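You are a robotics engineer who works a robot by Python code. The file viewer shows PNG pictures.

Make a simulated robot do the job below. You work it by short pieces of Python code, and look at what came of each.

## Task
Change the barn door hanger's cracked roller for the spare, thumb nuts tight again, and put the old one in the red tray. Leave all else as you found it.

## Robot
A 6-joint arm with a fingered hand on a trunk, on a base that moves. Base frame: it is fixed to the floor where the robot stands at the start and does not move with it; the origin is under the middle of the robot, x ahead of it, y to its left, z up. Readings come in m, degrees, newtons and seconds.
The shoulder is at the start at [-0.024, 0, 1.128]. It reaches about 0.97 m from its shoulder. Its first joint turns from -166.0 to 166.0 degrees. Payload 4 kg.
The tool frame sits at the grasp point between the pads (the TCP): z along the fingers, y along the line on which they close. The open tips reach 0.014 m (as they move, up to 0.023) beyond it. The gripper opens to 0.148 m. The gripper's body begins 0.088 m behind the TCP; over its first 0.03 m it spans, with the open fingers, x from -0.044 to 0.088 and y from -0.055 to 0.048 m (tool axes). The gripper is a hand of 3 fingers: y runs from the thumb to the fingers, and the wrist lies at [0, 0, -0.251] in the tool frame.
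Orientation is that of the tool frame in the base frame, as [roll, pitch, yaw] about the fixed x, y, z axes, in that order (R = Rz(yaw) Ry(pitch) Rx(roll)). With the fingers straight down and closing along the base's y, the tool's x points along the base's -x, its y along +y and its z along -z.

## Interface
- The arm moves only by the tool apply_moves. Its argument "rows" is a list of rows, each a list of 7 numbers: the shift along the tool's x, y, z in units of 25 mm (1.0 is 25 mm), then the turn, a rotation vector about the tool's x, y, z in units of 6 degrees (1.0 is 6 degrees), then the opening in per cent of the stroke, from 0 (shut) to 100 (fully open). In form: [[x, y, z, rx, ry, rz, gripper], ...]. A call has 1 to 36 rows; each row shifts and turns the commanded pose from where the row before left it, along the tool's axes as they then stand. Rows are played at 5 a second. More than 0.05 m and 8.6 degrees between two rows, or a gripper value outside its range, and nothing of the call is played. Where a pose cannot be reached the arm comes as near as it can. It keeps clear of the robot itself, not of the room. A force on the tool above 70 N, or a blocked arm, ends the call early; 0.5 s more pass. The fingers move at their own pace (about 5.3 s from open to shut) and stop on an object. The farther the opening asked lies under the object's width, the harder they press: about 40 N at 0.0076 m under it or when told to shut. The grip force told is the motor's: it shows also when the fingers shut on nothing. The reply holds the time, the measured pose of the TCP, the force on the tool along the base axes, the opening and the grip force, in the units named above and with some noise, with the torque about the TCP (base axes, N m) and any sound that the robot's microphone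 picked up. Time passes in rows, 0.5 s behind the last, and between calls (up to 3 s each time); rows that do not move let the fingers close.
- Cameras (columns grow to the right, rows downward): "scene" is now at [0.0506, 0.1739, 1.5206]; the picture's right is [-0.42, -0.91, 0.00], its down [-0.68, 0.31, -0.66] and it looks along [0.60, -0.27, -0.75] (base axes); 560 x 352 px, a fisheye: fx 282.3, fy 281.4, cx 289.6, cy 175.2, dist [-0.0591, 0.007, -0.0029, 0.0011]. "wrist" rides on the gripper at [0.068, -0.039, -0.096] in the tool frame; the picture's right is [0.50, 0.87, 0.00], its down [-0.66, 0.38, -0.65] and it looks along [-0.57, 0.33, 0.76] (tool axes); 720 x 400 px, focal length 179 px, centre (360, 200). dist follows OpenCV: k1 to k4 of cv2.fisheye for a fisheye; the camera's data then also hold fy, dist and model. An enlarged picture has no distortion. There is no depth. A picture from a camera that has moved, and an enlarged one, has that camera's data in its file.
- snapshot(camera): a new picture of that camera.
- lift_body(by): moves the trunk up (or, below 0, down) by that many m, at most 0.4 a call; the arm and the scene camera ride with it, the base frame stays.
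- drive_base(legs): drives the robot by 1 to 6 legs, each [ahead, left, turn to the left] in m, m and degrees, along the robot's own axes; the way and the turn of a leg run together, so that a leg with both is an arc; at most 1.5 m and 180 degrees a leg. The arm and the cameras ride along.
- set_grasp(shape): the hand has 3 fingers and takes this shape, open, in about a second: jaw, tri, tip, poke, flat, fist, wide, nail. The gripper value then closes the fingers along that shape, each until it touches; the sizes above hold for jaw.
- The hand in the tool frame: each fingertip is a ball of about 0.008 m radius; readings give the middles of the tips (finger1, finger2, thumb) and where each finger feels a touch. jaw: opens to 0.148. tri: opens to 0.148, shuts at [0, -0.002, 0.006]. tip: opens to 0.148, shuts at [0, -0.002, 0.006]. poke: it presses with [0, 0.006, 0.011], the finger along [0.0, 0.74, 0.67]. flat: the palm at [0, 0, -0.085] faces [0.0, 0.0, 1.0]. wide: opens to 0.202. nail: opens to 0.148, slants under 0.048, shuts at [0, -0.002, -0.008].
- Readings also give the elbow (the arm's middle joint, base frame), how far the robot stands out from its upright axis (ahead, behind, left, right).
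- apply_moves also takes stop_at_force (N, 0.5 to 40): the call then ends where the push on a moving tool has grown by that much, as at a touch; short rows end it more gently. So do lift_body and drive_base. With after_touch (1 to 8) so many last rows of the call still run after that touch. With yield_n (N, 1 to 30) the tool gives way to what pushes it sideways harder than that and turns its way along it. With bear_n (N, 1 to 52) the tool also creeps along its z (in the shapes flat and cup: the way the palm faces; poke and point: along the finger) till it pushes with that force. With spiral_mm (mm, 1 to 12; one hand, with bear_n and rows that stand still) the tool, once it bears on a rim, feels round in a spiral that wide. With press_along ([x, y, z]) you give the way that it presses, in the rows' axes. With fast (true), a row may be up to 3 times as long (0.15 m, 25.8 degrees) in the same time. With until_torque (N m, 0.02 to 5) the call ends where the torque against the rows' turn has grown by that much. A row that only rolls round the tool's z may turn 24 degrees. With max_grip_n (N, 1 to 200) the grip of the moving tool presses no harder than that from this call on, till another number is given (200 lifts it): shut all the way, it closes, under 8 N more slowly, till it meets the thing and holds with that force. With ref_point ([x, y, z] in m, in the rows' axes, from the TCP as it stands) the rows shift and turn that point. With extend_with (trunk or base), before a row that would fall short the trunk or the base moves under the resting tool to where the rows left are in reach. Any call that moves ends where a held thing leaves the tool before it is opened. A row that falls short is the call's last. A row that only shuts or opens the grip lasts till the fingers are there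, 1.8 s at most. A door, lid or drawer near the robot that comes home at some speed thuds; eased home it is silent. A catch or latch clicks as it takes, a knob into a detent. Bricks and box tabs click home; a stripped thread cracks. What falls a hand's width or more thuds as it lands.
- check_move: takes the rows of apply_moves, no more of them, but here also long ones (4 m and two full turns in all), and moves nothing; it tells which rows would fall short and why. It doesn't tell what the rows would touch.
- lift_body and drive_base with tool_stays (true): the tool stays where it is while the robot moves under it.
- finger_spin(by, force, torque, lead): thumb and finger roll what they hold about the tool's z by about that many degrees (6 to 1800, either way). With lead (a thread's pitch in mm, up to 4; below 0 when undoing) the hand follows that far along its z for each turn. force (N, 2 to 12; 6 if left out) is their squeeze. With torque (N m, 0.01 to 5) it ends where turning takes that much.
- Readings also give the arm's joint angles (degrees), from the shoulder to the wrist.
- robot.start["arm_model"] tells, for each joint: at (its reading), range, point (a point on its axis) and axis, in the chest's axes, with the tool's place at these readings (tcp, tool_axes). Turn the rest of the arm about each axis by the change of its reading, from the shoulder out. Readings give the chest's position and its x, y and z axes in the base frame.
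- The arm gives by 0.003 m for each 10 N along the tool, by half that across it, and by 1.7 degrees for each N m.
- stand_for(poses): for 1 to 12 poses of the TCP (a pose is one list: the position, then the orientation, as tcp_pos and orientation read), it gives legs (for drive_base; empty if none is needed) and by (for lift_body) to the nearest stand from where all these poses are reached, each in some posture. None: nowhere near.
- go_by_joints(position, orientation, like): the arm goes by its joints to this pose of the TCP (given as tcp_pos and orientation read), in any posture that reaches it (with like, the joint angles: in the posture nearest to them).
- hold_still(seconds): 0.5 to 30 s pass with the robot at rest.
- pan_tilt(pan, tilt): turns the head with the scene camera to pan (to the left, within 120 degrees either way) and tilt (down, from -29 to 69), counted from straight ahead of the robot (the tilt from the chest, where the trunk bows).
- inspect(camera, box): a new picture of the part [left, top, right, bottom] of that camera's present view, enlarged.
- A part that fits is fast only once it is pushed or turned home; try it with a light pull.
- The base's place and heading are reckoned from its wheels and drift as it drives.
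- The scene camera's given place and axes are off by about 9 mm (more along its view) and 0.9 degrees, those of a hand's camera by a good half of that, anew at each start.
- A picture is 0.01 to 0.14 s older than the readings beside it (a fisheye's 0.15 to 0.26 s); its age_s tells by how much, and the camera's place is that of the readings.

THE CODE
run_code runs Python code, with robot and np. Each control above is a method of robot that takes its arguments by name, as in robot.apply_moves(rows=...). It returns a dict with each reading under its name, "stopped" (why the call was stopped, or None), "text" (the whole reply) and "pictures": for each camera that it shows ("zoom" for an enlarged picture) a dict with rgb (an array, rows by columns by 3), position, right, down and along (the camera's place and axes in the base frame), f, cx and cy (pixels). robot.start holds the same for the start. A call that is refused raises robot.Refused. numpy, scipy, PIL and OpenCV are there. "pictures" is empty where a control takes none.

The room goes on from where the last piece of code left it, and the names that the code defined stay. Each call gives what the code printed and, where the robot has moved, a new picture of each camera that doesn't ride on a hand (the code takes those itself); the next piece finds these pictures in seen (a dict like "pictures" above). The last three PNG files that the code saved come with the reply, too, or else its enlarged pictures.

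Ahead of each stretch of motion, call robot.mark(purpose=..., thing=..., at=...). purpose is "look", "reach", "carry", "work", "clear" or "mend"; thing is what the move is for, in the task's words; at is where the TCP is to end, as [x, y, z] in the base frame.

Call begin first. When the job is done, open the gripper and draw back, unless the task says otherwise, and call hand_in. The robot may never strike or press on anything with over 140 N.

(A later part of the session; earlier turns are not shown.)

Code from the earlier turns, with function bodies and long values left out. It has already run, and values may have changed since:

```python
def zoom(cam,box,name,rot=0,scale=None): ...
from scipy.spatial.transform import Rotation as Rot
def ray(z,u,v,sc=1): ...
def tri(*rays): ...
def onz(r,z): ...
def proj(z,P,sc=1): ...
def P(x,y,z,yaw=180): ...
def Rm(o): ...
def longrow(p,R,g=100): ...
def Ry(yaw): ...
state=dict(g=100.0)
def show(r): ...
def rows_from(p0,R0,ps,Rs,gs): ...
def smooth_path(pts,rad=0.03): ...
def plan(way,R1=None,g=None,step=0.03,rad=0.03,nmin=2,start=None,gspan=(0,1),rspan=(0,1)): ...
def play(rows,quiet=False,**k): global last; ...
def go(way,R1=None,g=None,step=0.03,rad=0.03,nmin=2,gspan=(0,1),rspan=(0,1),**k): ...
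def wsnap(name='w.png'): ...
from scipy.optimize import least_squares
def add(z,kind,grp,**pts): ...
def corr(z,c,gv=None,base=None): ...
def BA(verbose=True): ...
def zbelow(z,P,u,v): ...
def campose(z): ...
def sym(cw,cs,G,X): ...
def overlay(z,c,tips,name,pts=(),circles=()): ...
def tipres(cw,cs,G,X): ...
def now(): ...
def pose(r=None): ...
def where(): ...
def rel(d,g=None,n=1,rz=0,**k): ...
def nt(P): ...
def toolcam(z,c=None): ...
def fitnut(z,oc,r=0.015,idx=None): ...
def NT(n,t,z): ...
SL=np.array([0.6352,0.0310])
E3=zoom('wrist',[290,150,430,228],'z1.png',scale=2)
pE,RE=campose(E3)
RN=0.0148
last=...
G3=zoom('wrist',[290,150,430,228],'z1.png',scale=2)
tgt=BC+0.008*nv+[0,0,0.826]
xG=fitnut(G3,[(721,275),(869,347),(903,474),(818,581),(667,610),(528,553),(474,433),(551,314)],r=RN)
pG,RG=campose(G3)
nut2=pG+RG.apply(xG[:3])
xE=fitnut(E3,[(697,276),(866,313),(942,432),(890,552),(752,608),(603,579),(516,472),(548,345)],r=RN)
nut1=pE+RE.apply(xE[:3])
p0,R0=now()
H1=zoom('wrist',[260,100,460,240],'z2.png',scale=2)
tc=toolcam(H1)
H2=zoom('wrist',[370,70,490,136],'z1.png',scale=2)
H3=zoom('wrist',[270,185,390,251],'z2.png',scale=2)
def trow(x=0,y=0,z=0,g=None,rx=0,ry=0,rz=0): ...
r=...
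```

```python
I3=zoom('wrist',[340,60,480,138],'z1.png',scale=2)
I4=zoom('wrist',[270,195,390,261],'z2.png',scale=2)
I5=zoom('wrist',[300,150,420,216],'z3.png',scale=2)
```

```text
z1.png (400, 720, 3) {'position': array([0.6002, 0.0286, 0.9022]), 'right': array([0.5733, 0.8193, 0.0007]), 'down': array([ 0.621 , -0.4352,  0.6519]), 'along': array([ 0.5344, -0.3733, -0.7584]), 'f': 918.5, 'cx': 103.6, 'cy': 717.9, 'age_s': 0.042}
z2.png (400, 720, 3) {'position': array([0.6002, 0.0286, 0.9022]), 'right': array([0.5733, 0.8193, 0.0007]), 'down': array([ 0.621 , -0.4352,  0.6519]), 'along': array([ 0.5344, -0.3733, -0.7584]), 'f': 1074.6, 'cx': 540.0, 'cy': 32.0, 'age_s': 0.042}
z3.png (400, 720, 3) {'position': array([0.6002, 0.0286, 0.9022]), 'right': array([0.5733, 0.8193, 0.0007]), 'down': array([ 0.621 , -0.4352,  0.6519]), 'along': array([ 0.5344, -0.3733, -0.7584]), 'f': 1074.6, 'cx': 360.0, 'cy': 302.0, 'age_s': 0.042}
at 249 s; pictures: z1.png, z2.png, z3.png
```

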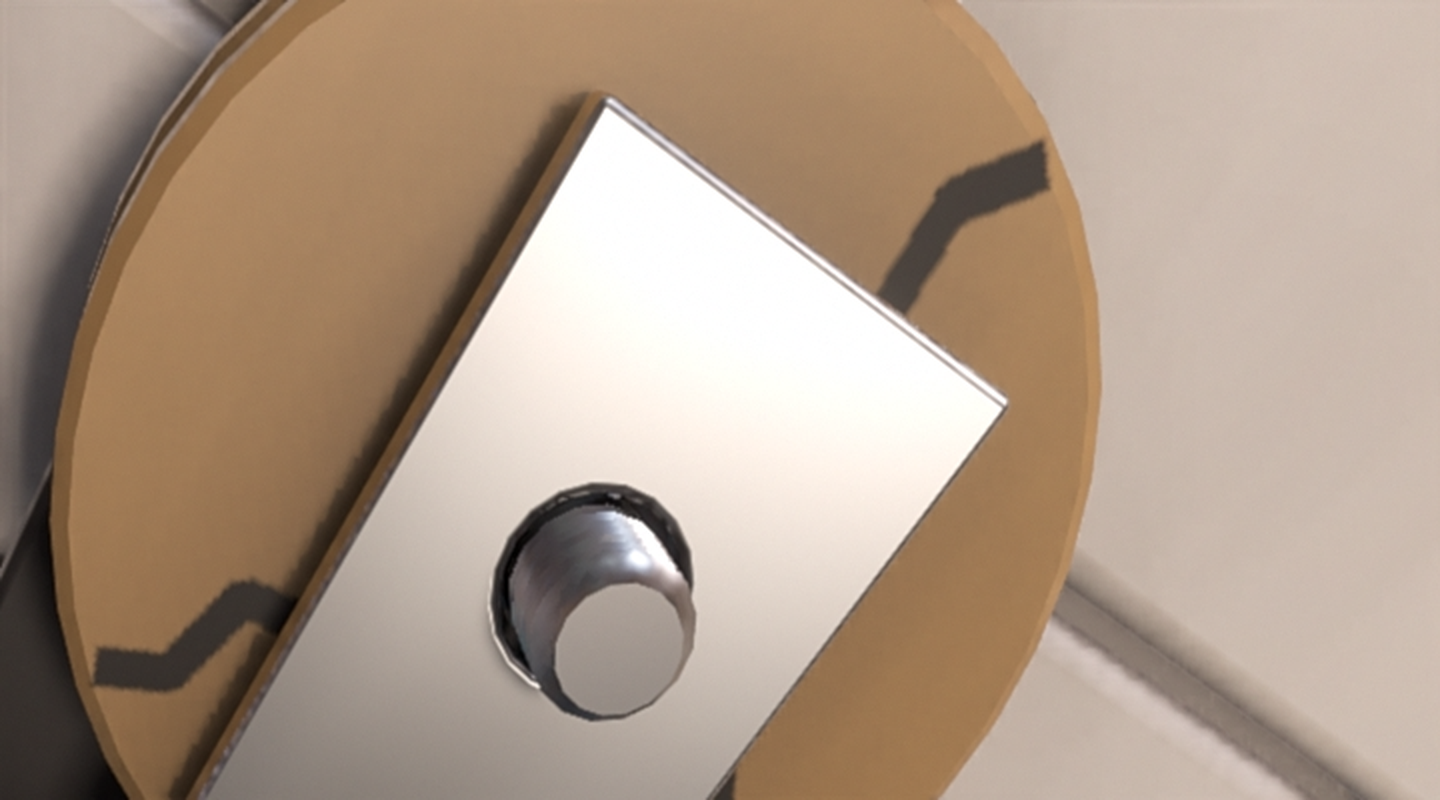

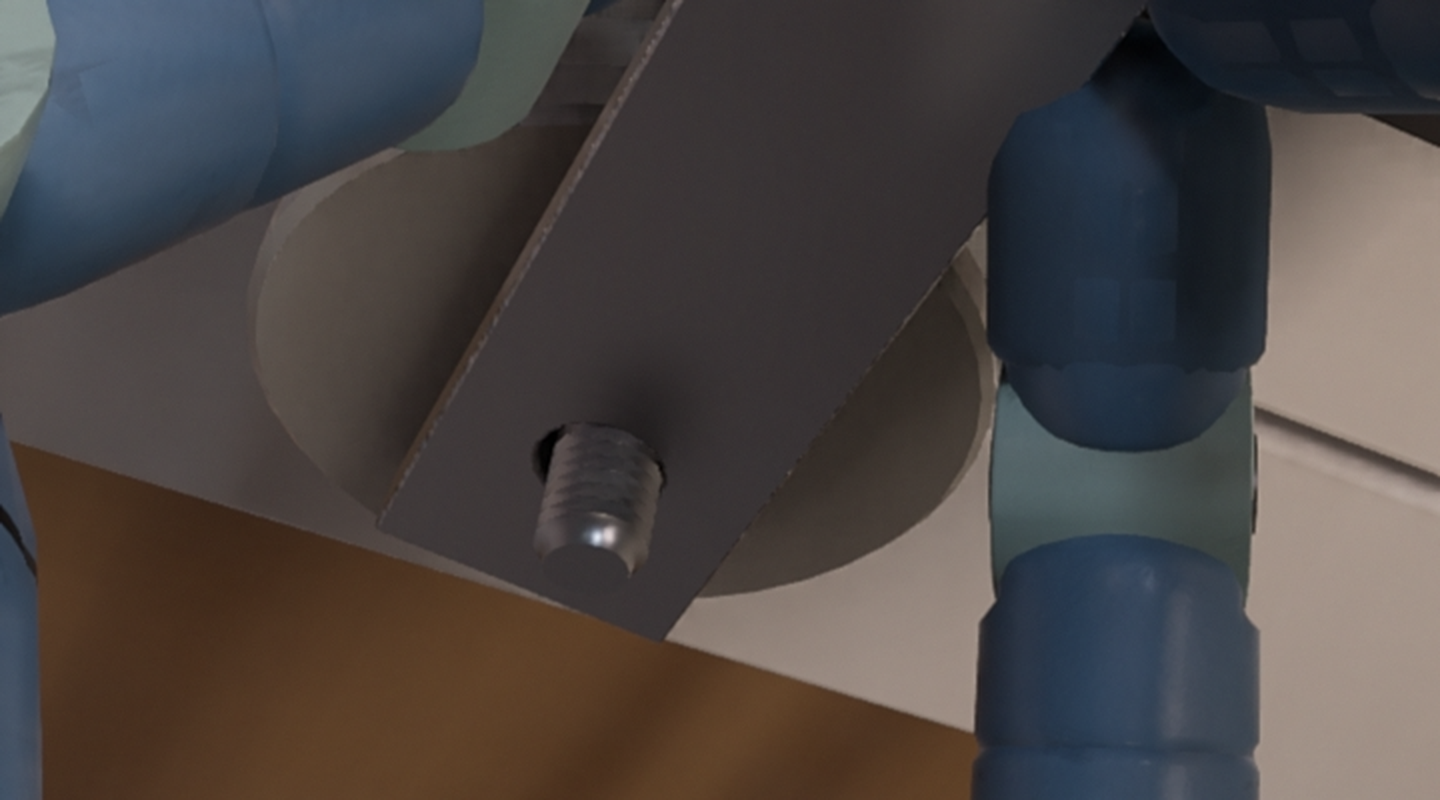

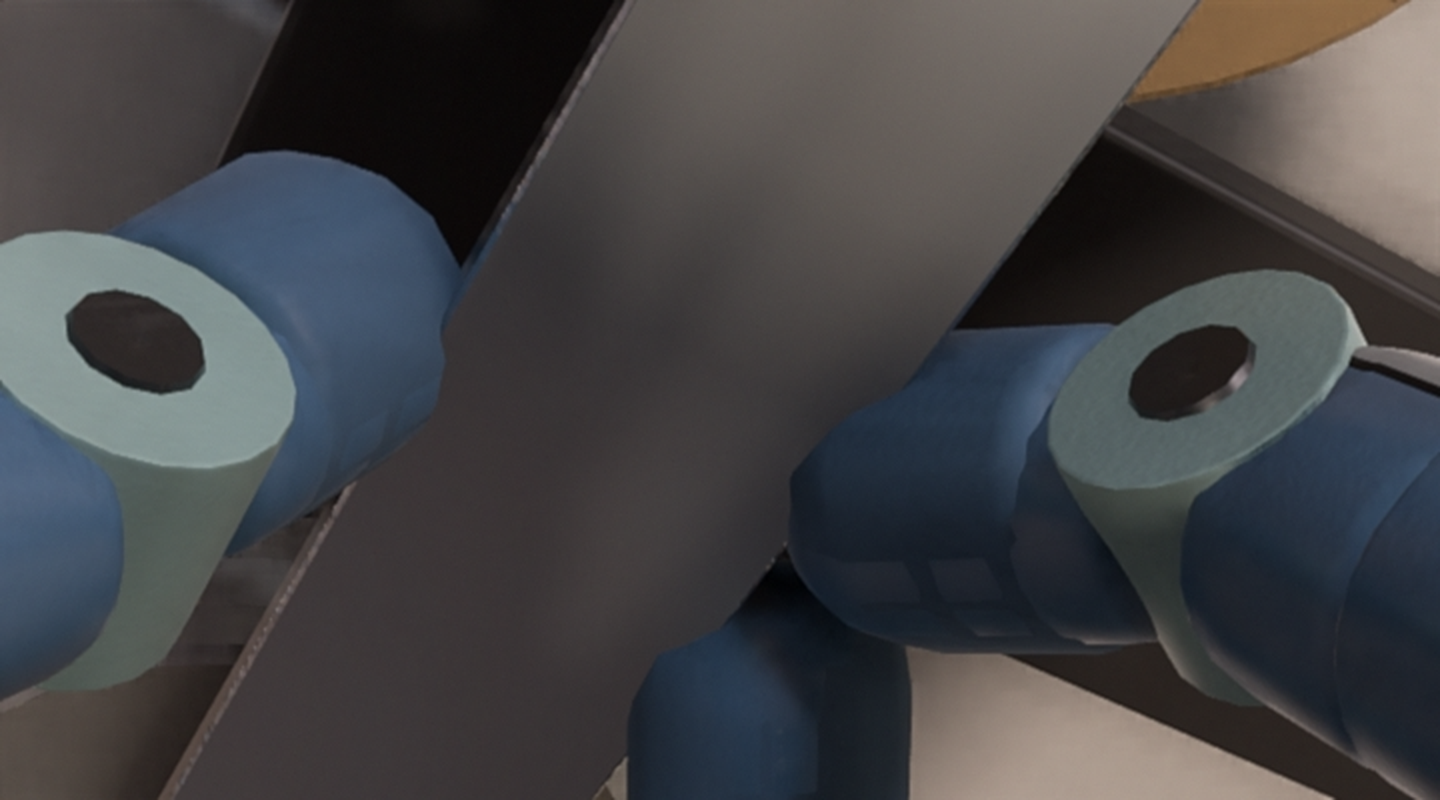

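```python
BL,BW=0.1413,0.023
BARP=dict(NL=[BL/2,-BW/2,0],FL=[BL/2,BW/2,0],NR=[-BL/2,-BW/2,0],FR=[-BL/2,BW/2,0],hL=[0.0543,0,0],hR=[-0.0543,0,0])
def fitbar(obs):
    def f(x):
        R=Rot.from_rotvec(x[3:]);return np.ravel([proj(toolcam(z),x[:3]+R.apply(BARP[n]),2)-uv for z,n,uv in obs])
    so=least_squares(f,[0,-0.007,0.003,0,0,0],x_scale=0.001);x=so.x
    print('bar top centre in tool',x[:3],'rot',np.degrees(x[3:]),'res',so.fun.round(1));return x
print('before');fitbar([(H2,'FL',(676,188)),(H2,'hL',(271,397)),(H3,'NR',(457,435)),(H3,'FR',(720,523)),(H3,'hR',(660,360))])
xb=fitbar([(I3,'NL',(607,97)),(I3,'FL',(1009,403)),(I3,'hL',(591,590)),(I4,'NR',(380,526)),(I4,'FR',(663,641)),(I4,'hR',(598,467))])
tc3,tc4=toolcam(I3),toolcam(I4)
print('studs',onz(ray(tc3,619,650,2),-0.006),onz(ray(tc4,586,570,2),-0.006))
barpick=dict(tcp=np.array(last['tcp_pos']),cam=campose(I3)[0])
barpark=(nut1+nut2)/2
robot.mark(purpose='carry',thing='keeper bar of the hanger',at=[barpark[0],barpark[1],0.762])
r=play([trow(z=-.002),trow(z=-.004),trow(z=-.005),trow(z=-.005),trow(z=-.005),trow(z=-.004)],stop_at_force=8)
where()
J3=zoom('wrist',[340,60,480,138],'z1.png',scale=2)
J4=zoom('wrist',[270,195,390,261],'z2.png',scale=2)
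SJ=zoom('scene',[268,172,328,232],'z3.png',scale=2)
```

```text
before
bar top centre in tool [ 0.0026 -0.0081  0.0218] rot [ 0.1401  0.4338 -0.6998] res [ 0.4  0.  -0.6  0.  -1.   0.2 -1.2  0.1  2.5 -0.3]
bar top centre in tool [ 0.0006 -0.0079  0.0005] rot [-5.8599  0.4001  0.1133] res [-0.7  0.2  0.5 -0.4  0.3  0.3 -0.6  0.4 -2.4 -0.3  2.9 -0.1]
studs [ 0.0544 -0.007  -0.006 ] [-0.0562 -0.0069 -0.006 ]
time: 250.8
tcp_pos: [0.6628, -0.0156, 0.8312]
orientation: [180.0, 0.0, 115.1]
wrist_force: [-0.2, -0.6, -1.6]
wrist_torque: [0.0, 0.0, -0.01]
grip_width: 0.0311
grasp_force: 15.0
fingertips: [[0.0083, 0.0106, 0.0008], [-0.0084, 0.0098, 0.0008], [0.0, -0.0241, 0.0061]]
touch: [[0.0078, 0.0035, 0.0015], [-0.0079, 0.0037, 0.0022], [0.0004, -0.02, 0.0048]]
joint angles: [8.7, 45.0, 0.0, 88.8, 1.9, 39.0, -35.2]
joints allow a turn about the tool's z of: [200.0, -130.0]
--
campose [ 0.6645 -0.0161  0.8311] [179.9503  -0.0939 114.9722]
z1.png (400, 720, 3) {'position': array([0.6002, 0.0288, 0.9272]), 'right': array([0.574 , 0.8188, 0.0016]), 'down': array([ 0.6205, -0.4361,  0.6518]), 'along': array([ 0.5344, -0.3731, -0.7585]), 'f': 918.5, 'cx': 103.6, 'cy': 717.9, 'age_s': 0.042}
z2.png (400, 720, 3) {'position': array([0.6002, 0.0288, 0.9272]), 'right': array([0.574 , 0.8188, 0.0016]), 'down': array([ 0.6205, -0.4361,  0.6518]), 'along': array([ 0.5344, -0.3731, -0.7585]), 'f': 1074.6, 'cx': 540.0, 'cy': 32.0, 'age_s': 0.042}
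z3.png (560, 560, 3) {'position': array([0.1797, 0.244 , 1.5206]), 'right': array([-0.4182, -0.9084,  0.    ]), 'down': array([-0.6844,  0.3151, -0.6575]), 'along': array([ 0.5972, -0.2749, -0.7535]), 'f': 2089.1, 'cx': 215.7, 'cy': 76.2, 'age_s': 0.223}
at 251 s; pictures: scene, z1.png, z2.png, z3.png
```

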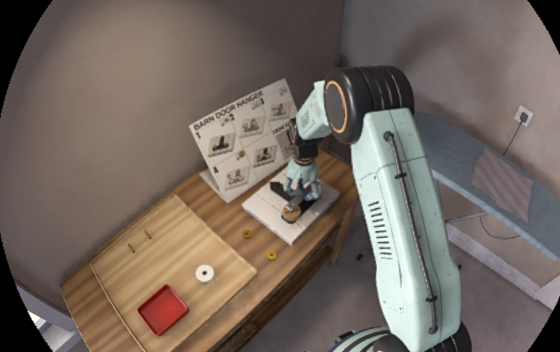

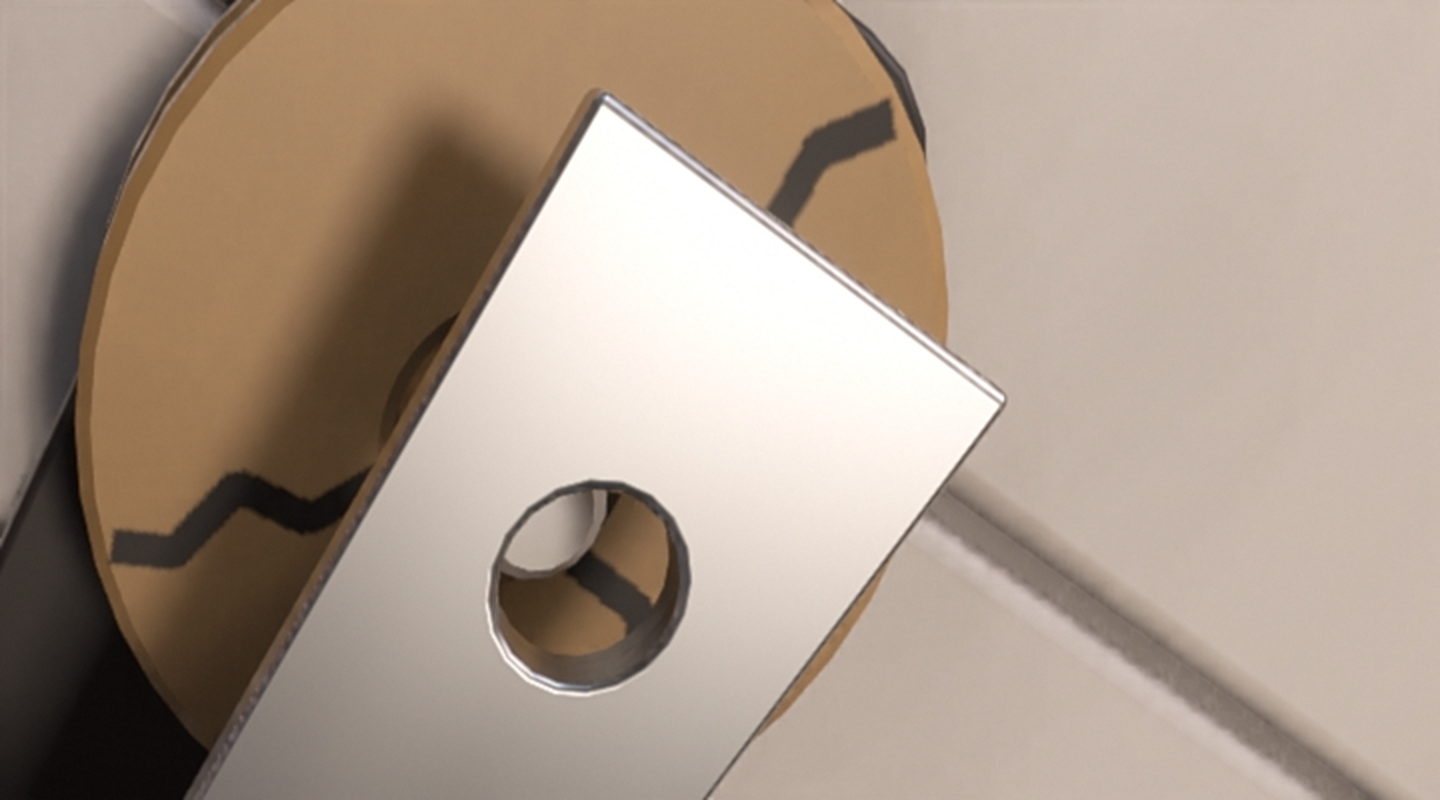

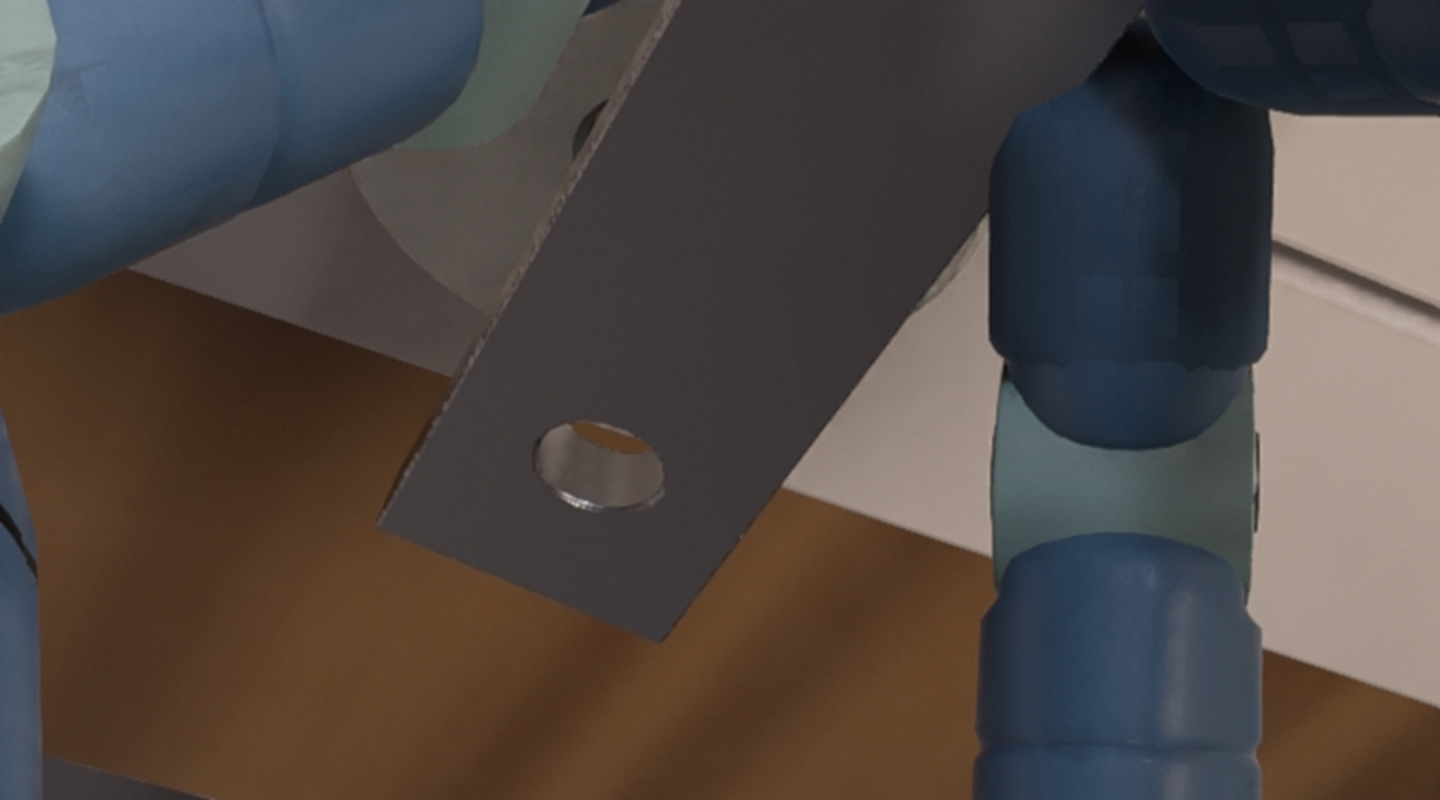

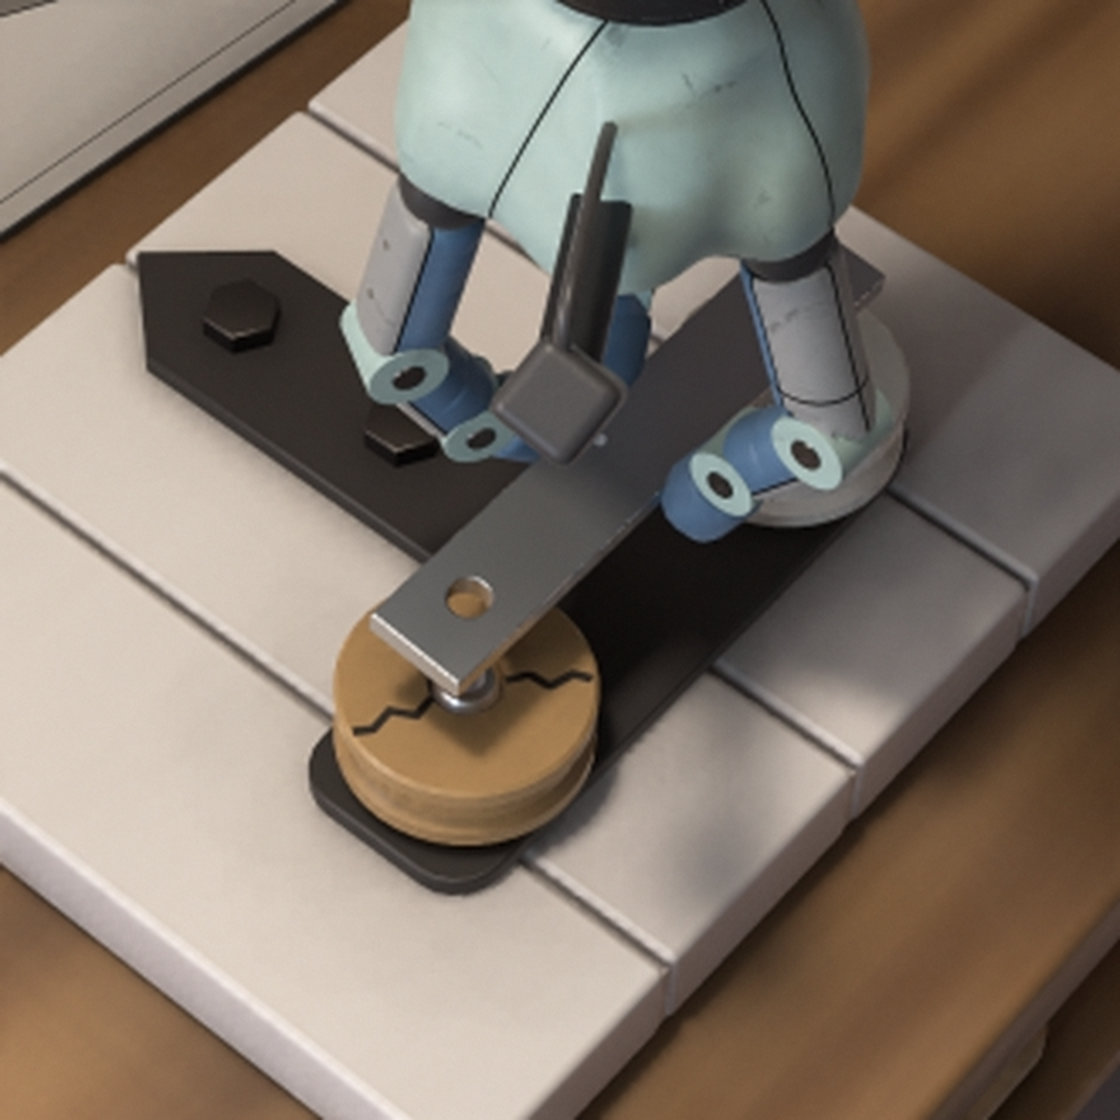

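```python
yawp=np.degrees(np.arctan2(*(nut1-nut2)[[1,0]]))%360;print(yawp)
Rp=Ry(yawp)*Rot.from_rotvec([np.radians(6),0,0])
Tp=np.array([barpark[0],barpark[1],0.7535])-Rp.apply([0,-0.007,0.0075]);print(Tp)
robot.mark(purpose='carry',thing='keeper bar of the hanger',at=Tp.tolist())
p0,R0=now()
go([p0+[0,0,0.015],Tp+[0,0,0.085],Tp+[0,0,0.008]],Rp,step=0.024,rad=0.045,rspan=(0.02,0.75))
where()
K1=zoom('wrist',[250,70,490,260],'z1.png',scale=2)
SK=zoom('scene',[230,215,290,275],'z2.png',scale=2)
```

```text
204.21844602203817
[0.5815 0.1706 0.7602]
time: 255.2
tcp_pos: [0.5809, 0.1713, 0.7665]
orientation: [-174.0, 0.0, -156.0]
wrist_force: [0.7, 0.2, -1.5]
wrist_torque: [0.05, 0.03, 0.02]
grip_width: 0.0311
grasp_force: 14.6
fingertips: [[0.0083, 0.0106, 0.0008], [-0.0084, 0.0098, 0.0008], [0.0, -0.0241, 0.0061]]
touch: [[0.007, 0.0041, 0.0017], [-0.008, 0.0036, 0.0019], [0.0001, -0.0202, 0.0052]]
joint angles: [-14.8, 45.5, 0.0, 106.0, -21.7, 21.7, -79.2]
joints allow a turn about the tool's z of: [250.0, -90.0]
--
campose [0.5817 0.1719 0.7661] [-174.0694    0.0944 -155.8423]
z1.png (400, 720, 3) {'position': array([0.5314, 0.1174, 0.8655]), 'right': array([-0.8086,  0.5814, -0.0903]), 'down': array([0.416 , 0.6735, 0.611 ]), 'along': array([ 0.416 ,  0.4564, -0.7866]), 'f': 377.1, 'cx': 338.9, 'cy': 273.7, 'age_s': 0.021}
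z2.png (560, 560, 3) {'position': array([0.1798, 0.244 , 1.5205]), 'right': array([-0.4182, -0.9084,  0.0001]), 'down': array([-0.6845,  0.3151, -0.6574]), 'along': array([ 0.5971, -0.275 , -0.7535]), 'f': 2089.1, 'cx': 515.0, 'cy': -266.9, 'age_s': 0.235}
at 255 s; pictures: scene, z1.png, z2.png
```

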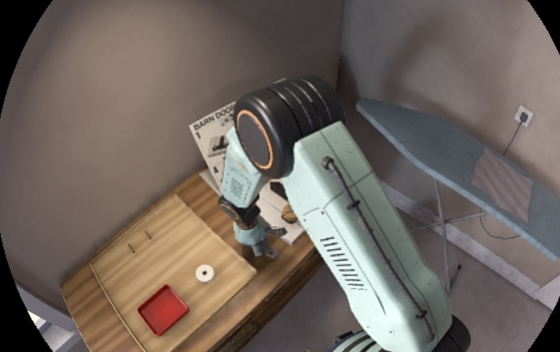

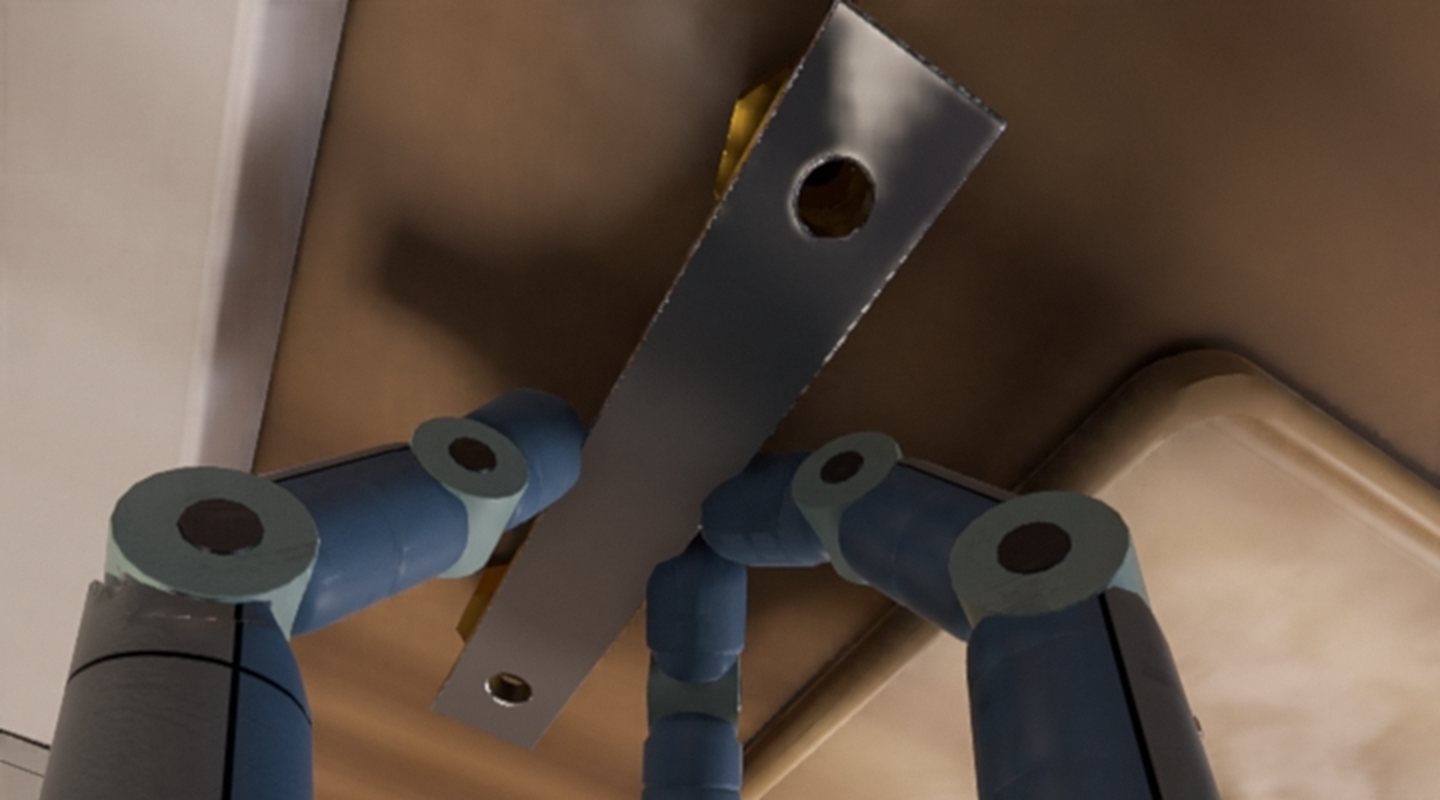

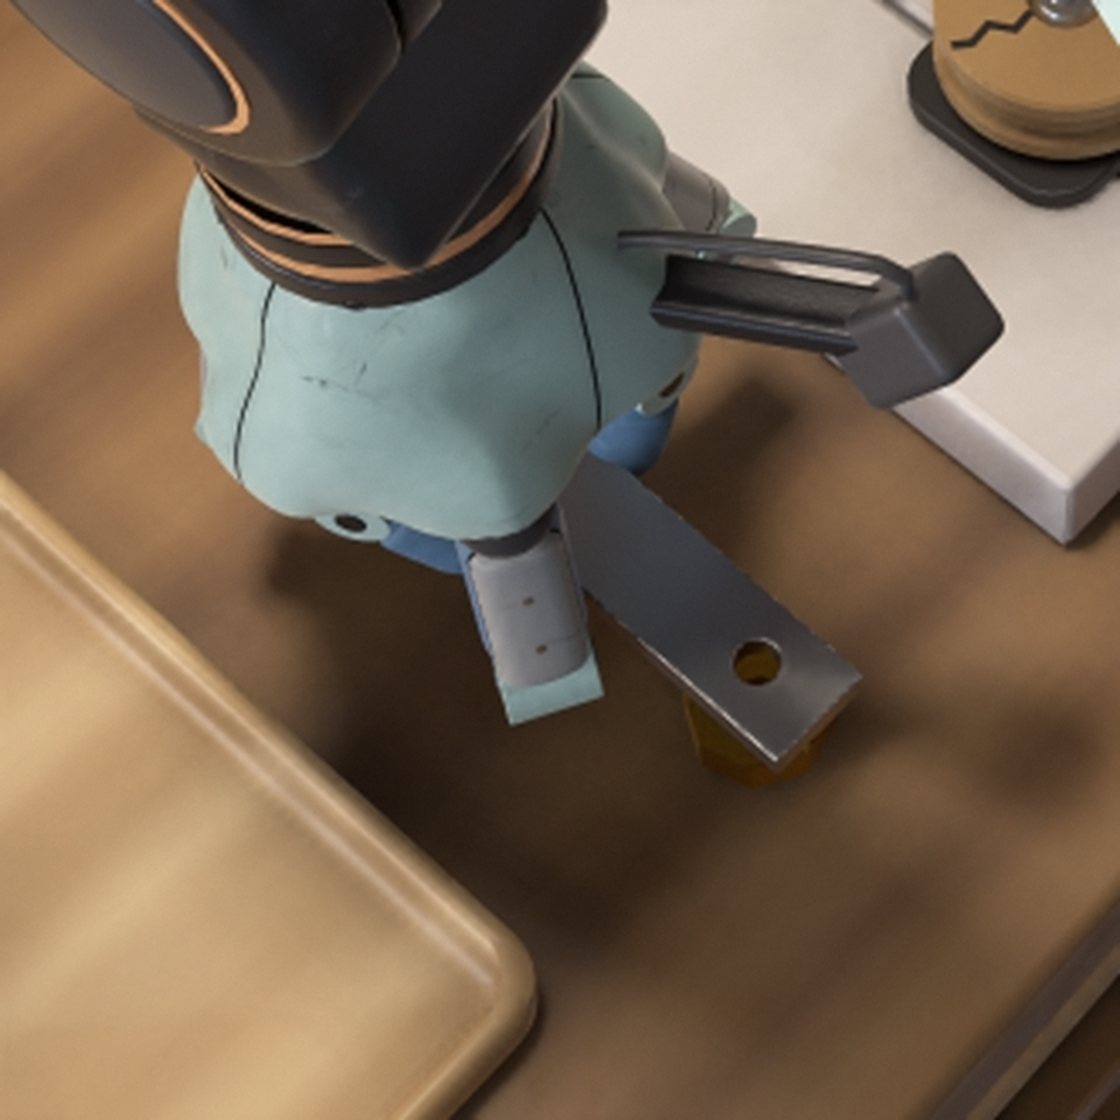

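```python
R=Rm(last['orientation'])
ds=[[0.0002,-0.0004,-0.002]]*2+[[0,0,-0.0015]]*6
r=play([[*map(float,R.inv().apply(d)/0.025),0,0,0,0] for d in ds],stop_at_force=1.8)
pK,RK=where();lastK=last
K2=zoom('wrist',[250,70,490,260],'z1.png',scale=2)
if r['stopped'] and last['tcp_pos'][2]<0.763:
    robot.mark(purpose='clear',thing='keeper bar of the hanger',at=(Tp+[0,0,0.03]).tolist())
    play([trow(g=32)])
    K3=zoom('wrist',[250,70,490,260],'z2.png',scale=2)
    SK=zoom('scene',[230,215,290,275],'z3.png',scale=2)
```

```text
time: 257.1
tcp_pos: [0.5821, 0.1697, 0.7594]
orientation: [-174.0, 0.0, -156.0]
wrist_force: [-0.2, -0.5, -0.7]
wrist_torque: [-0.01, -0.04, 0.0]
grip_width: 0.0311
grasp_force: 14.7
fingertips: [[0.0083, 0.0106, 0.0008], [-0.0084, 0.0098, 0.0008], [0.0, -0.0241, 0.0061]]
touch: [[0.0091, 0.0041, 0.0013], [-0.0084, 0.004, 0.0024], [-0.0006, -0.0202, 0.0048]]
joint angles: [-14.6, 46.6, 0.0, 105.6, -22.3, 21.0, -78.7]
joints allow a turn about the tool's z of: [250.0, -90.0]
stopped in row 7: the force on the tool changed by as much as was asked; the commanded pose now lies on the row's line, as far along as the tool got
--
campose [0.5824 0.1706 0.7594] [-173.9691    0.0464 -156.0482]
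z1.png (400, 720, 3) {'position': array([0.532 , 0.1165, 0.8589]), 'right': array([-0.8065,  0.5841, -0.0914]), 'down': array([0.4185, 0.6732, 0.6096]), 'along': array([ 0.4176,  0.4534, -0.7874]), 'f': 377.1, 'cx': 338.9, 'cy': 273.7, 'age_s': 0.021}
time: 258.4
tcp_pos: [0.5821, 0.1697, 0.7596]
orientation: [-174.0, 0.0, -156.0]
wrist_force: [0.2, 0.1, -1.0]
mean force: [-0.24, 0.08, 0.02]
wrist_torque: [0.01, 0.0, 0.0]
grip_width: 0.0469
grasp_force: 0.1
fingertips: [[0.0263, 0.0159, 0.0063], [-0.0269, 0.0159, 0.006], [0.0002, -0.0323, 0.0052]]
joint angles: [-14.6, 46.5, 0.0, 105.6, -22.3, 21.0, -78.7]
joints allow a turn about the tool's z of: [250.0, -90.0]
--
z2.png (400, 720, 3) {'position': array([0.532 , 0.1165, 0.8591]), 'right': array([-0.8066,  0.5841, -0.0915]), 'down': array([0.4184, 0.6733, 0.6096]), 'along': array([ 0.4177,  0.4534, -0.7874]), 'f': 377.1, 'cx': 338.9, 'cy': 273.7, 'age_s': 0.021}
z3.png (560, 560, 3) {'position': array([0.1796, 0.244 , 1.5206]), 'right': array([-0.4182, -0.9084,  0.    ]), 'down': array([-0.6844,  0.3151, -0.6575]), 'along': array([ 0.5973, -0.2749, -0.7535]), 'f': 2089.1, 'cx': 515.0, 'cy': -266.9, 'age_s': 0.235}
at 258 s; pictures: scene, z1.png, z2.png, z3.png
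```

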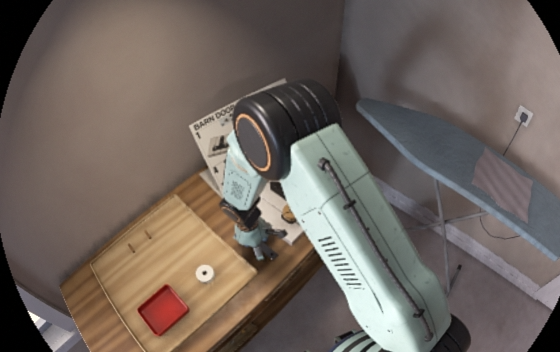

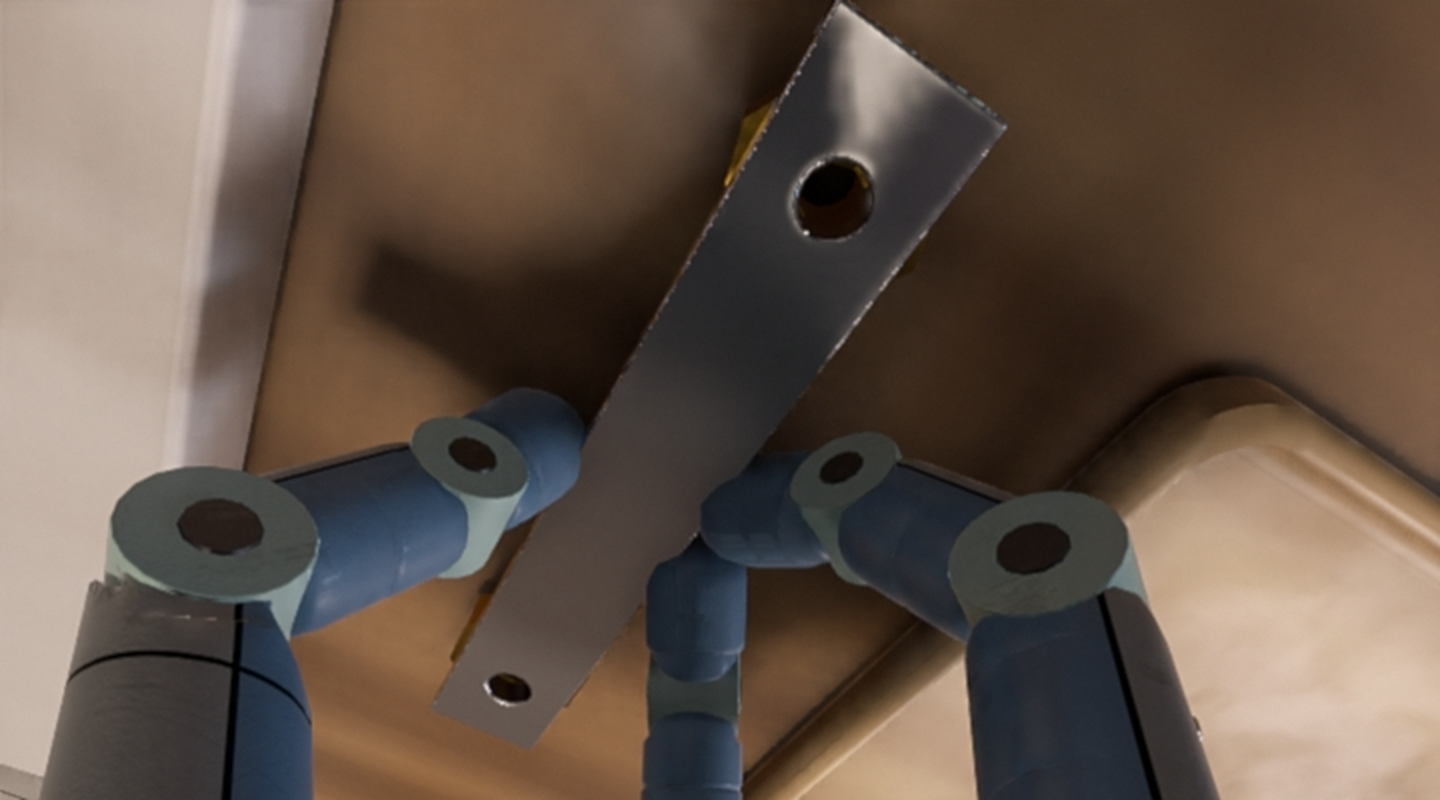

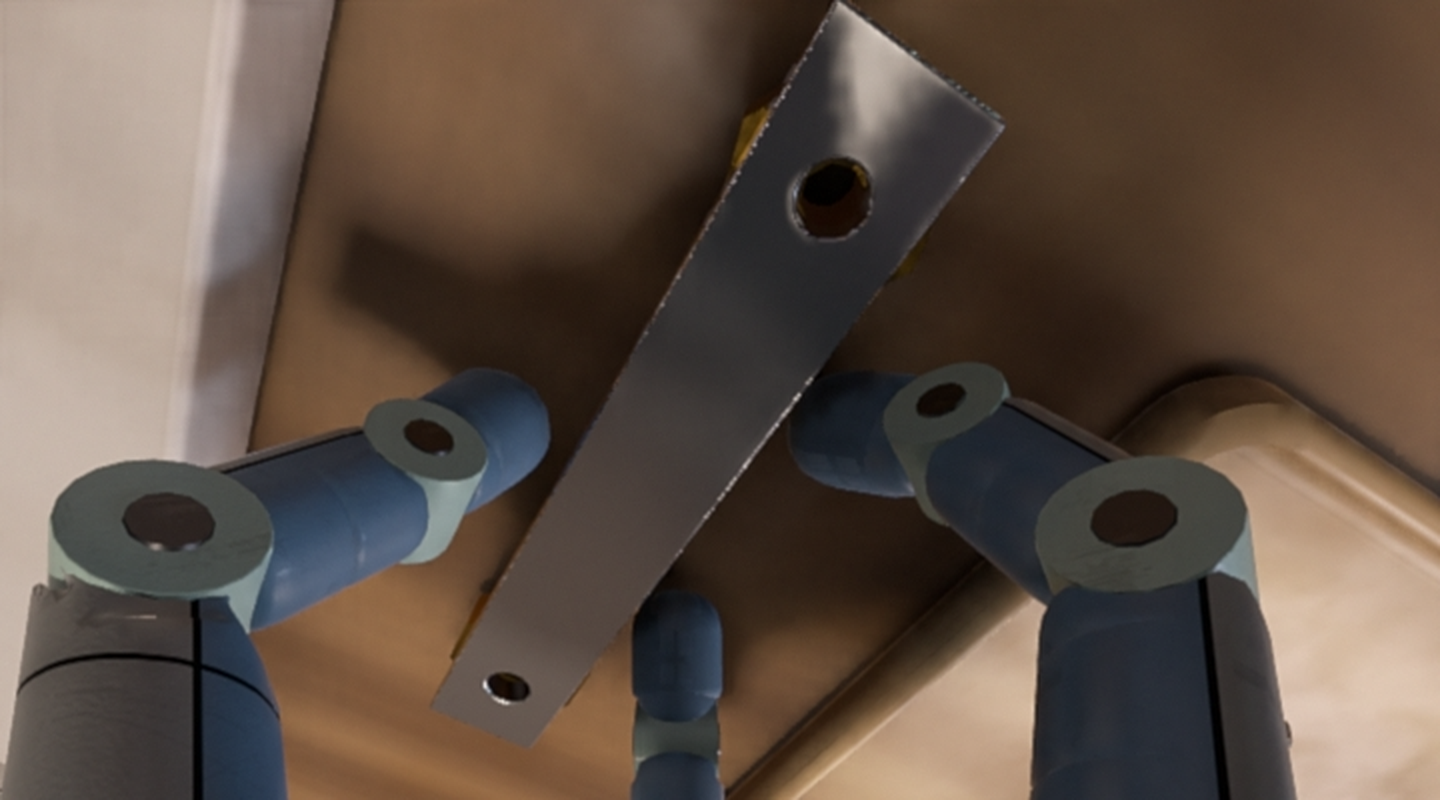

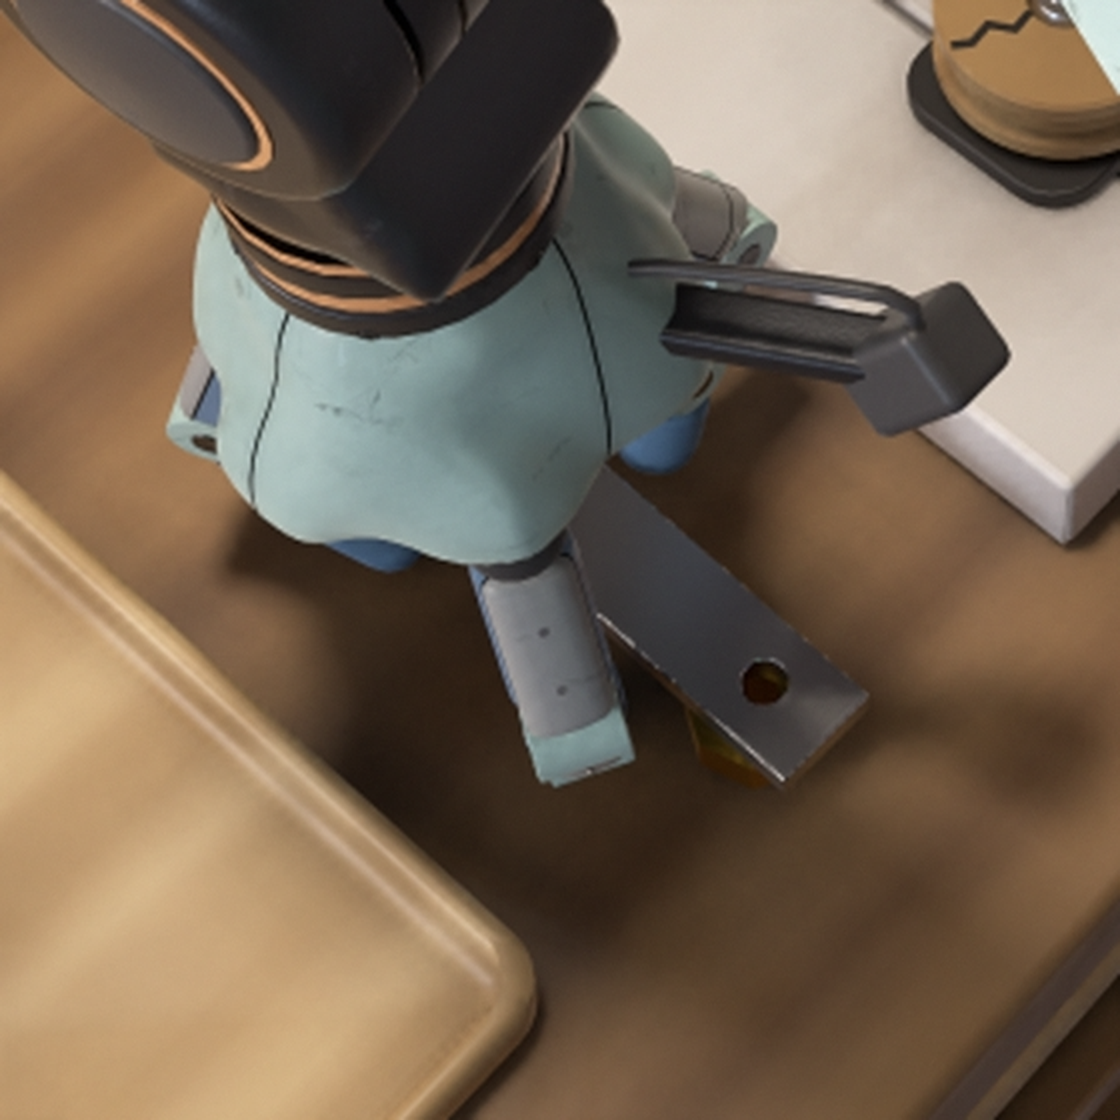

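```python
pK3,RK3=campose(K3);barrel=dict(tcp=np.array(last['tcp_pos']),cam=pK3,R=RK3)
tgt=np.r_[SL,0.818]
robot.mark(purpose='reach',thing='cracked roller',at=[*SL,0.791])
p0,R0=now()
go([p0+[0,0,0.095],tgt+[0,0,0.04],tgt],Ry(175),g=49,step=0.024,rad=0.04,rspan=(0.15,0.85),gspan=(0.05,0.5))
where();lastL=last
L1=zoom('wrist',[270,115,450,215],'z1.png',scale=2)
SL1=zoom('scene',[262,182,322,242],'z2.png',scale=2)
```

```text
time: 261.9
tcp_pos: [0.6349, 0.0304, 0.8163]
orientation: [-179.7, -0.1, 175.0]
wrist_force: [0.0, 0.0, 0.2]
wrist_torque: [-0.02, 0.04, -0.02]
grip_width: 0.0716
grasp_force: 0.0
fingertips: [[0.0372, 0.022, 0.0054], [-0.0382, 0.0213, 0.0058], [0.0, -0.0445, 0.0064]]
joint angles: [4.1, 43.0, 0.0, 96.7, 0.5, 33.1, -89.6]
joints allow a turn about the tool's z of: [260.0, -80.0]
--
campose [0.6347 0.0304 0.8175] [-179.8714   -0.0649  175.0809]
z1.png (400, 720, 3) {'position': array([ 0.5637, -0.0027,  0.9137]), 'right': array([-0.4239,  0.9057, -0.0014]), 'down': array([0.6872, 0.3226, 0.6509]), 'along': array([ 0.59  ,  0.275 , -0.7592]), 'f': 716.4, 'cx': 360.0, 'cy': 340.0, 'age_s': 0.02}
z2.png (560, 560, 3) {'position': array([0.1796, 0.244 , 1.5206]), 'right': array([-0.4182, -0.9084,  0.    ]), 'down': array([-0.6844,  0.3151, -0.6575]), 'along': array([ 0.5972, -0.2749, -0.7535]), 'f': 2089.1, 'cx': 261.5, 'cy': -0.7, 'age_s': 0.235}
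at 262 s; pictures: scene, z1.png, z2.png
```

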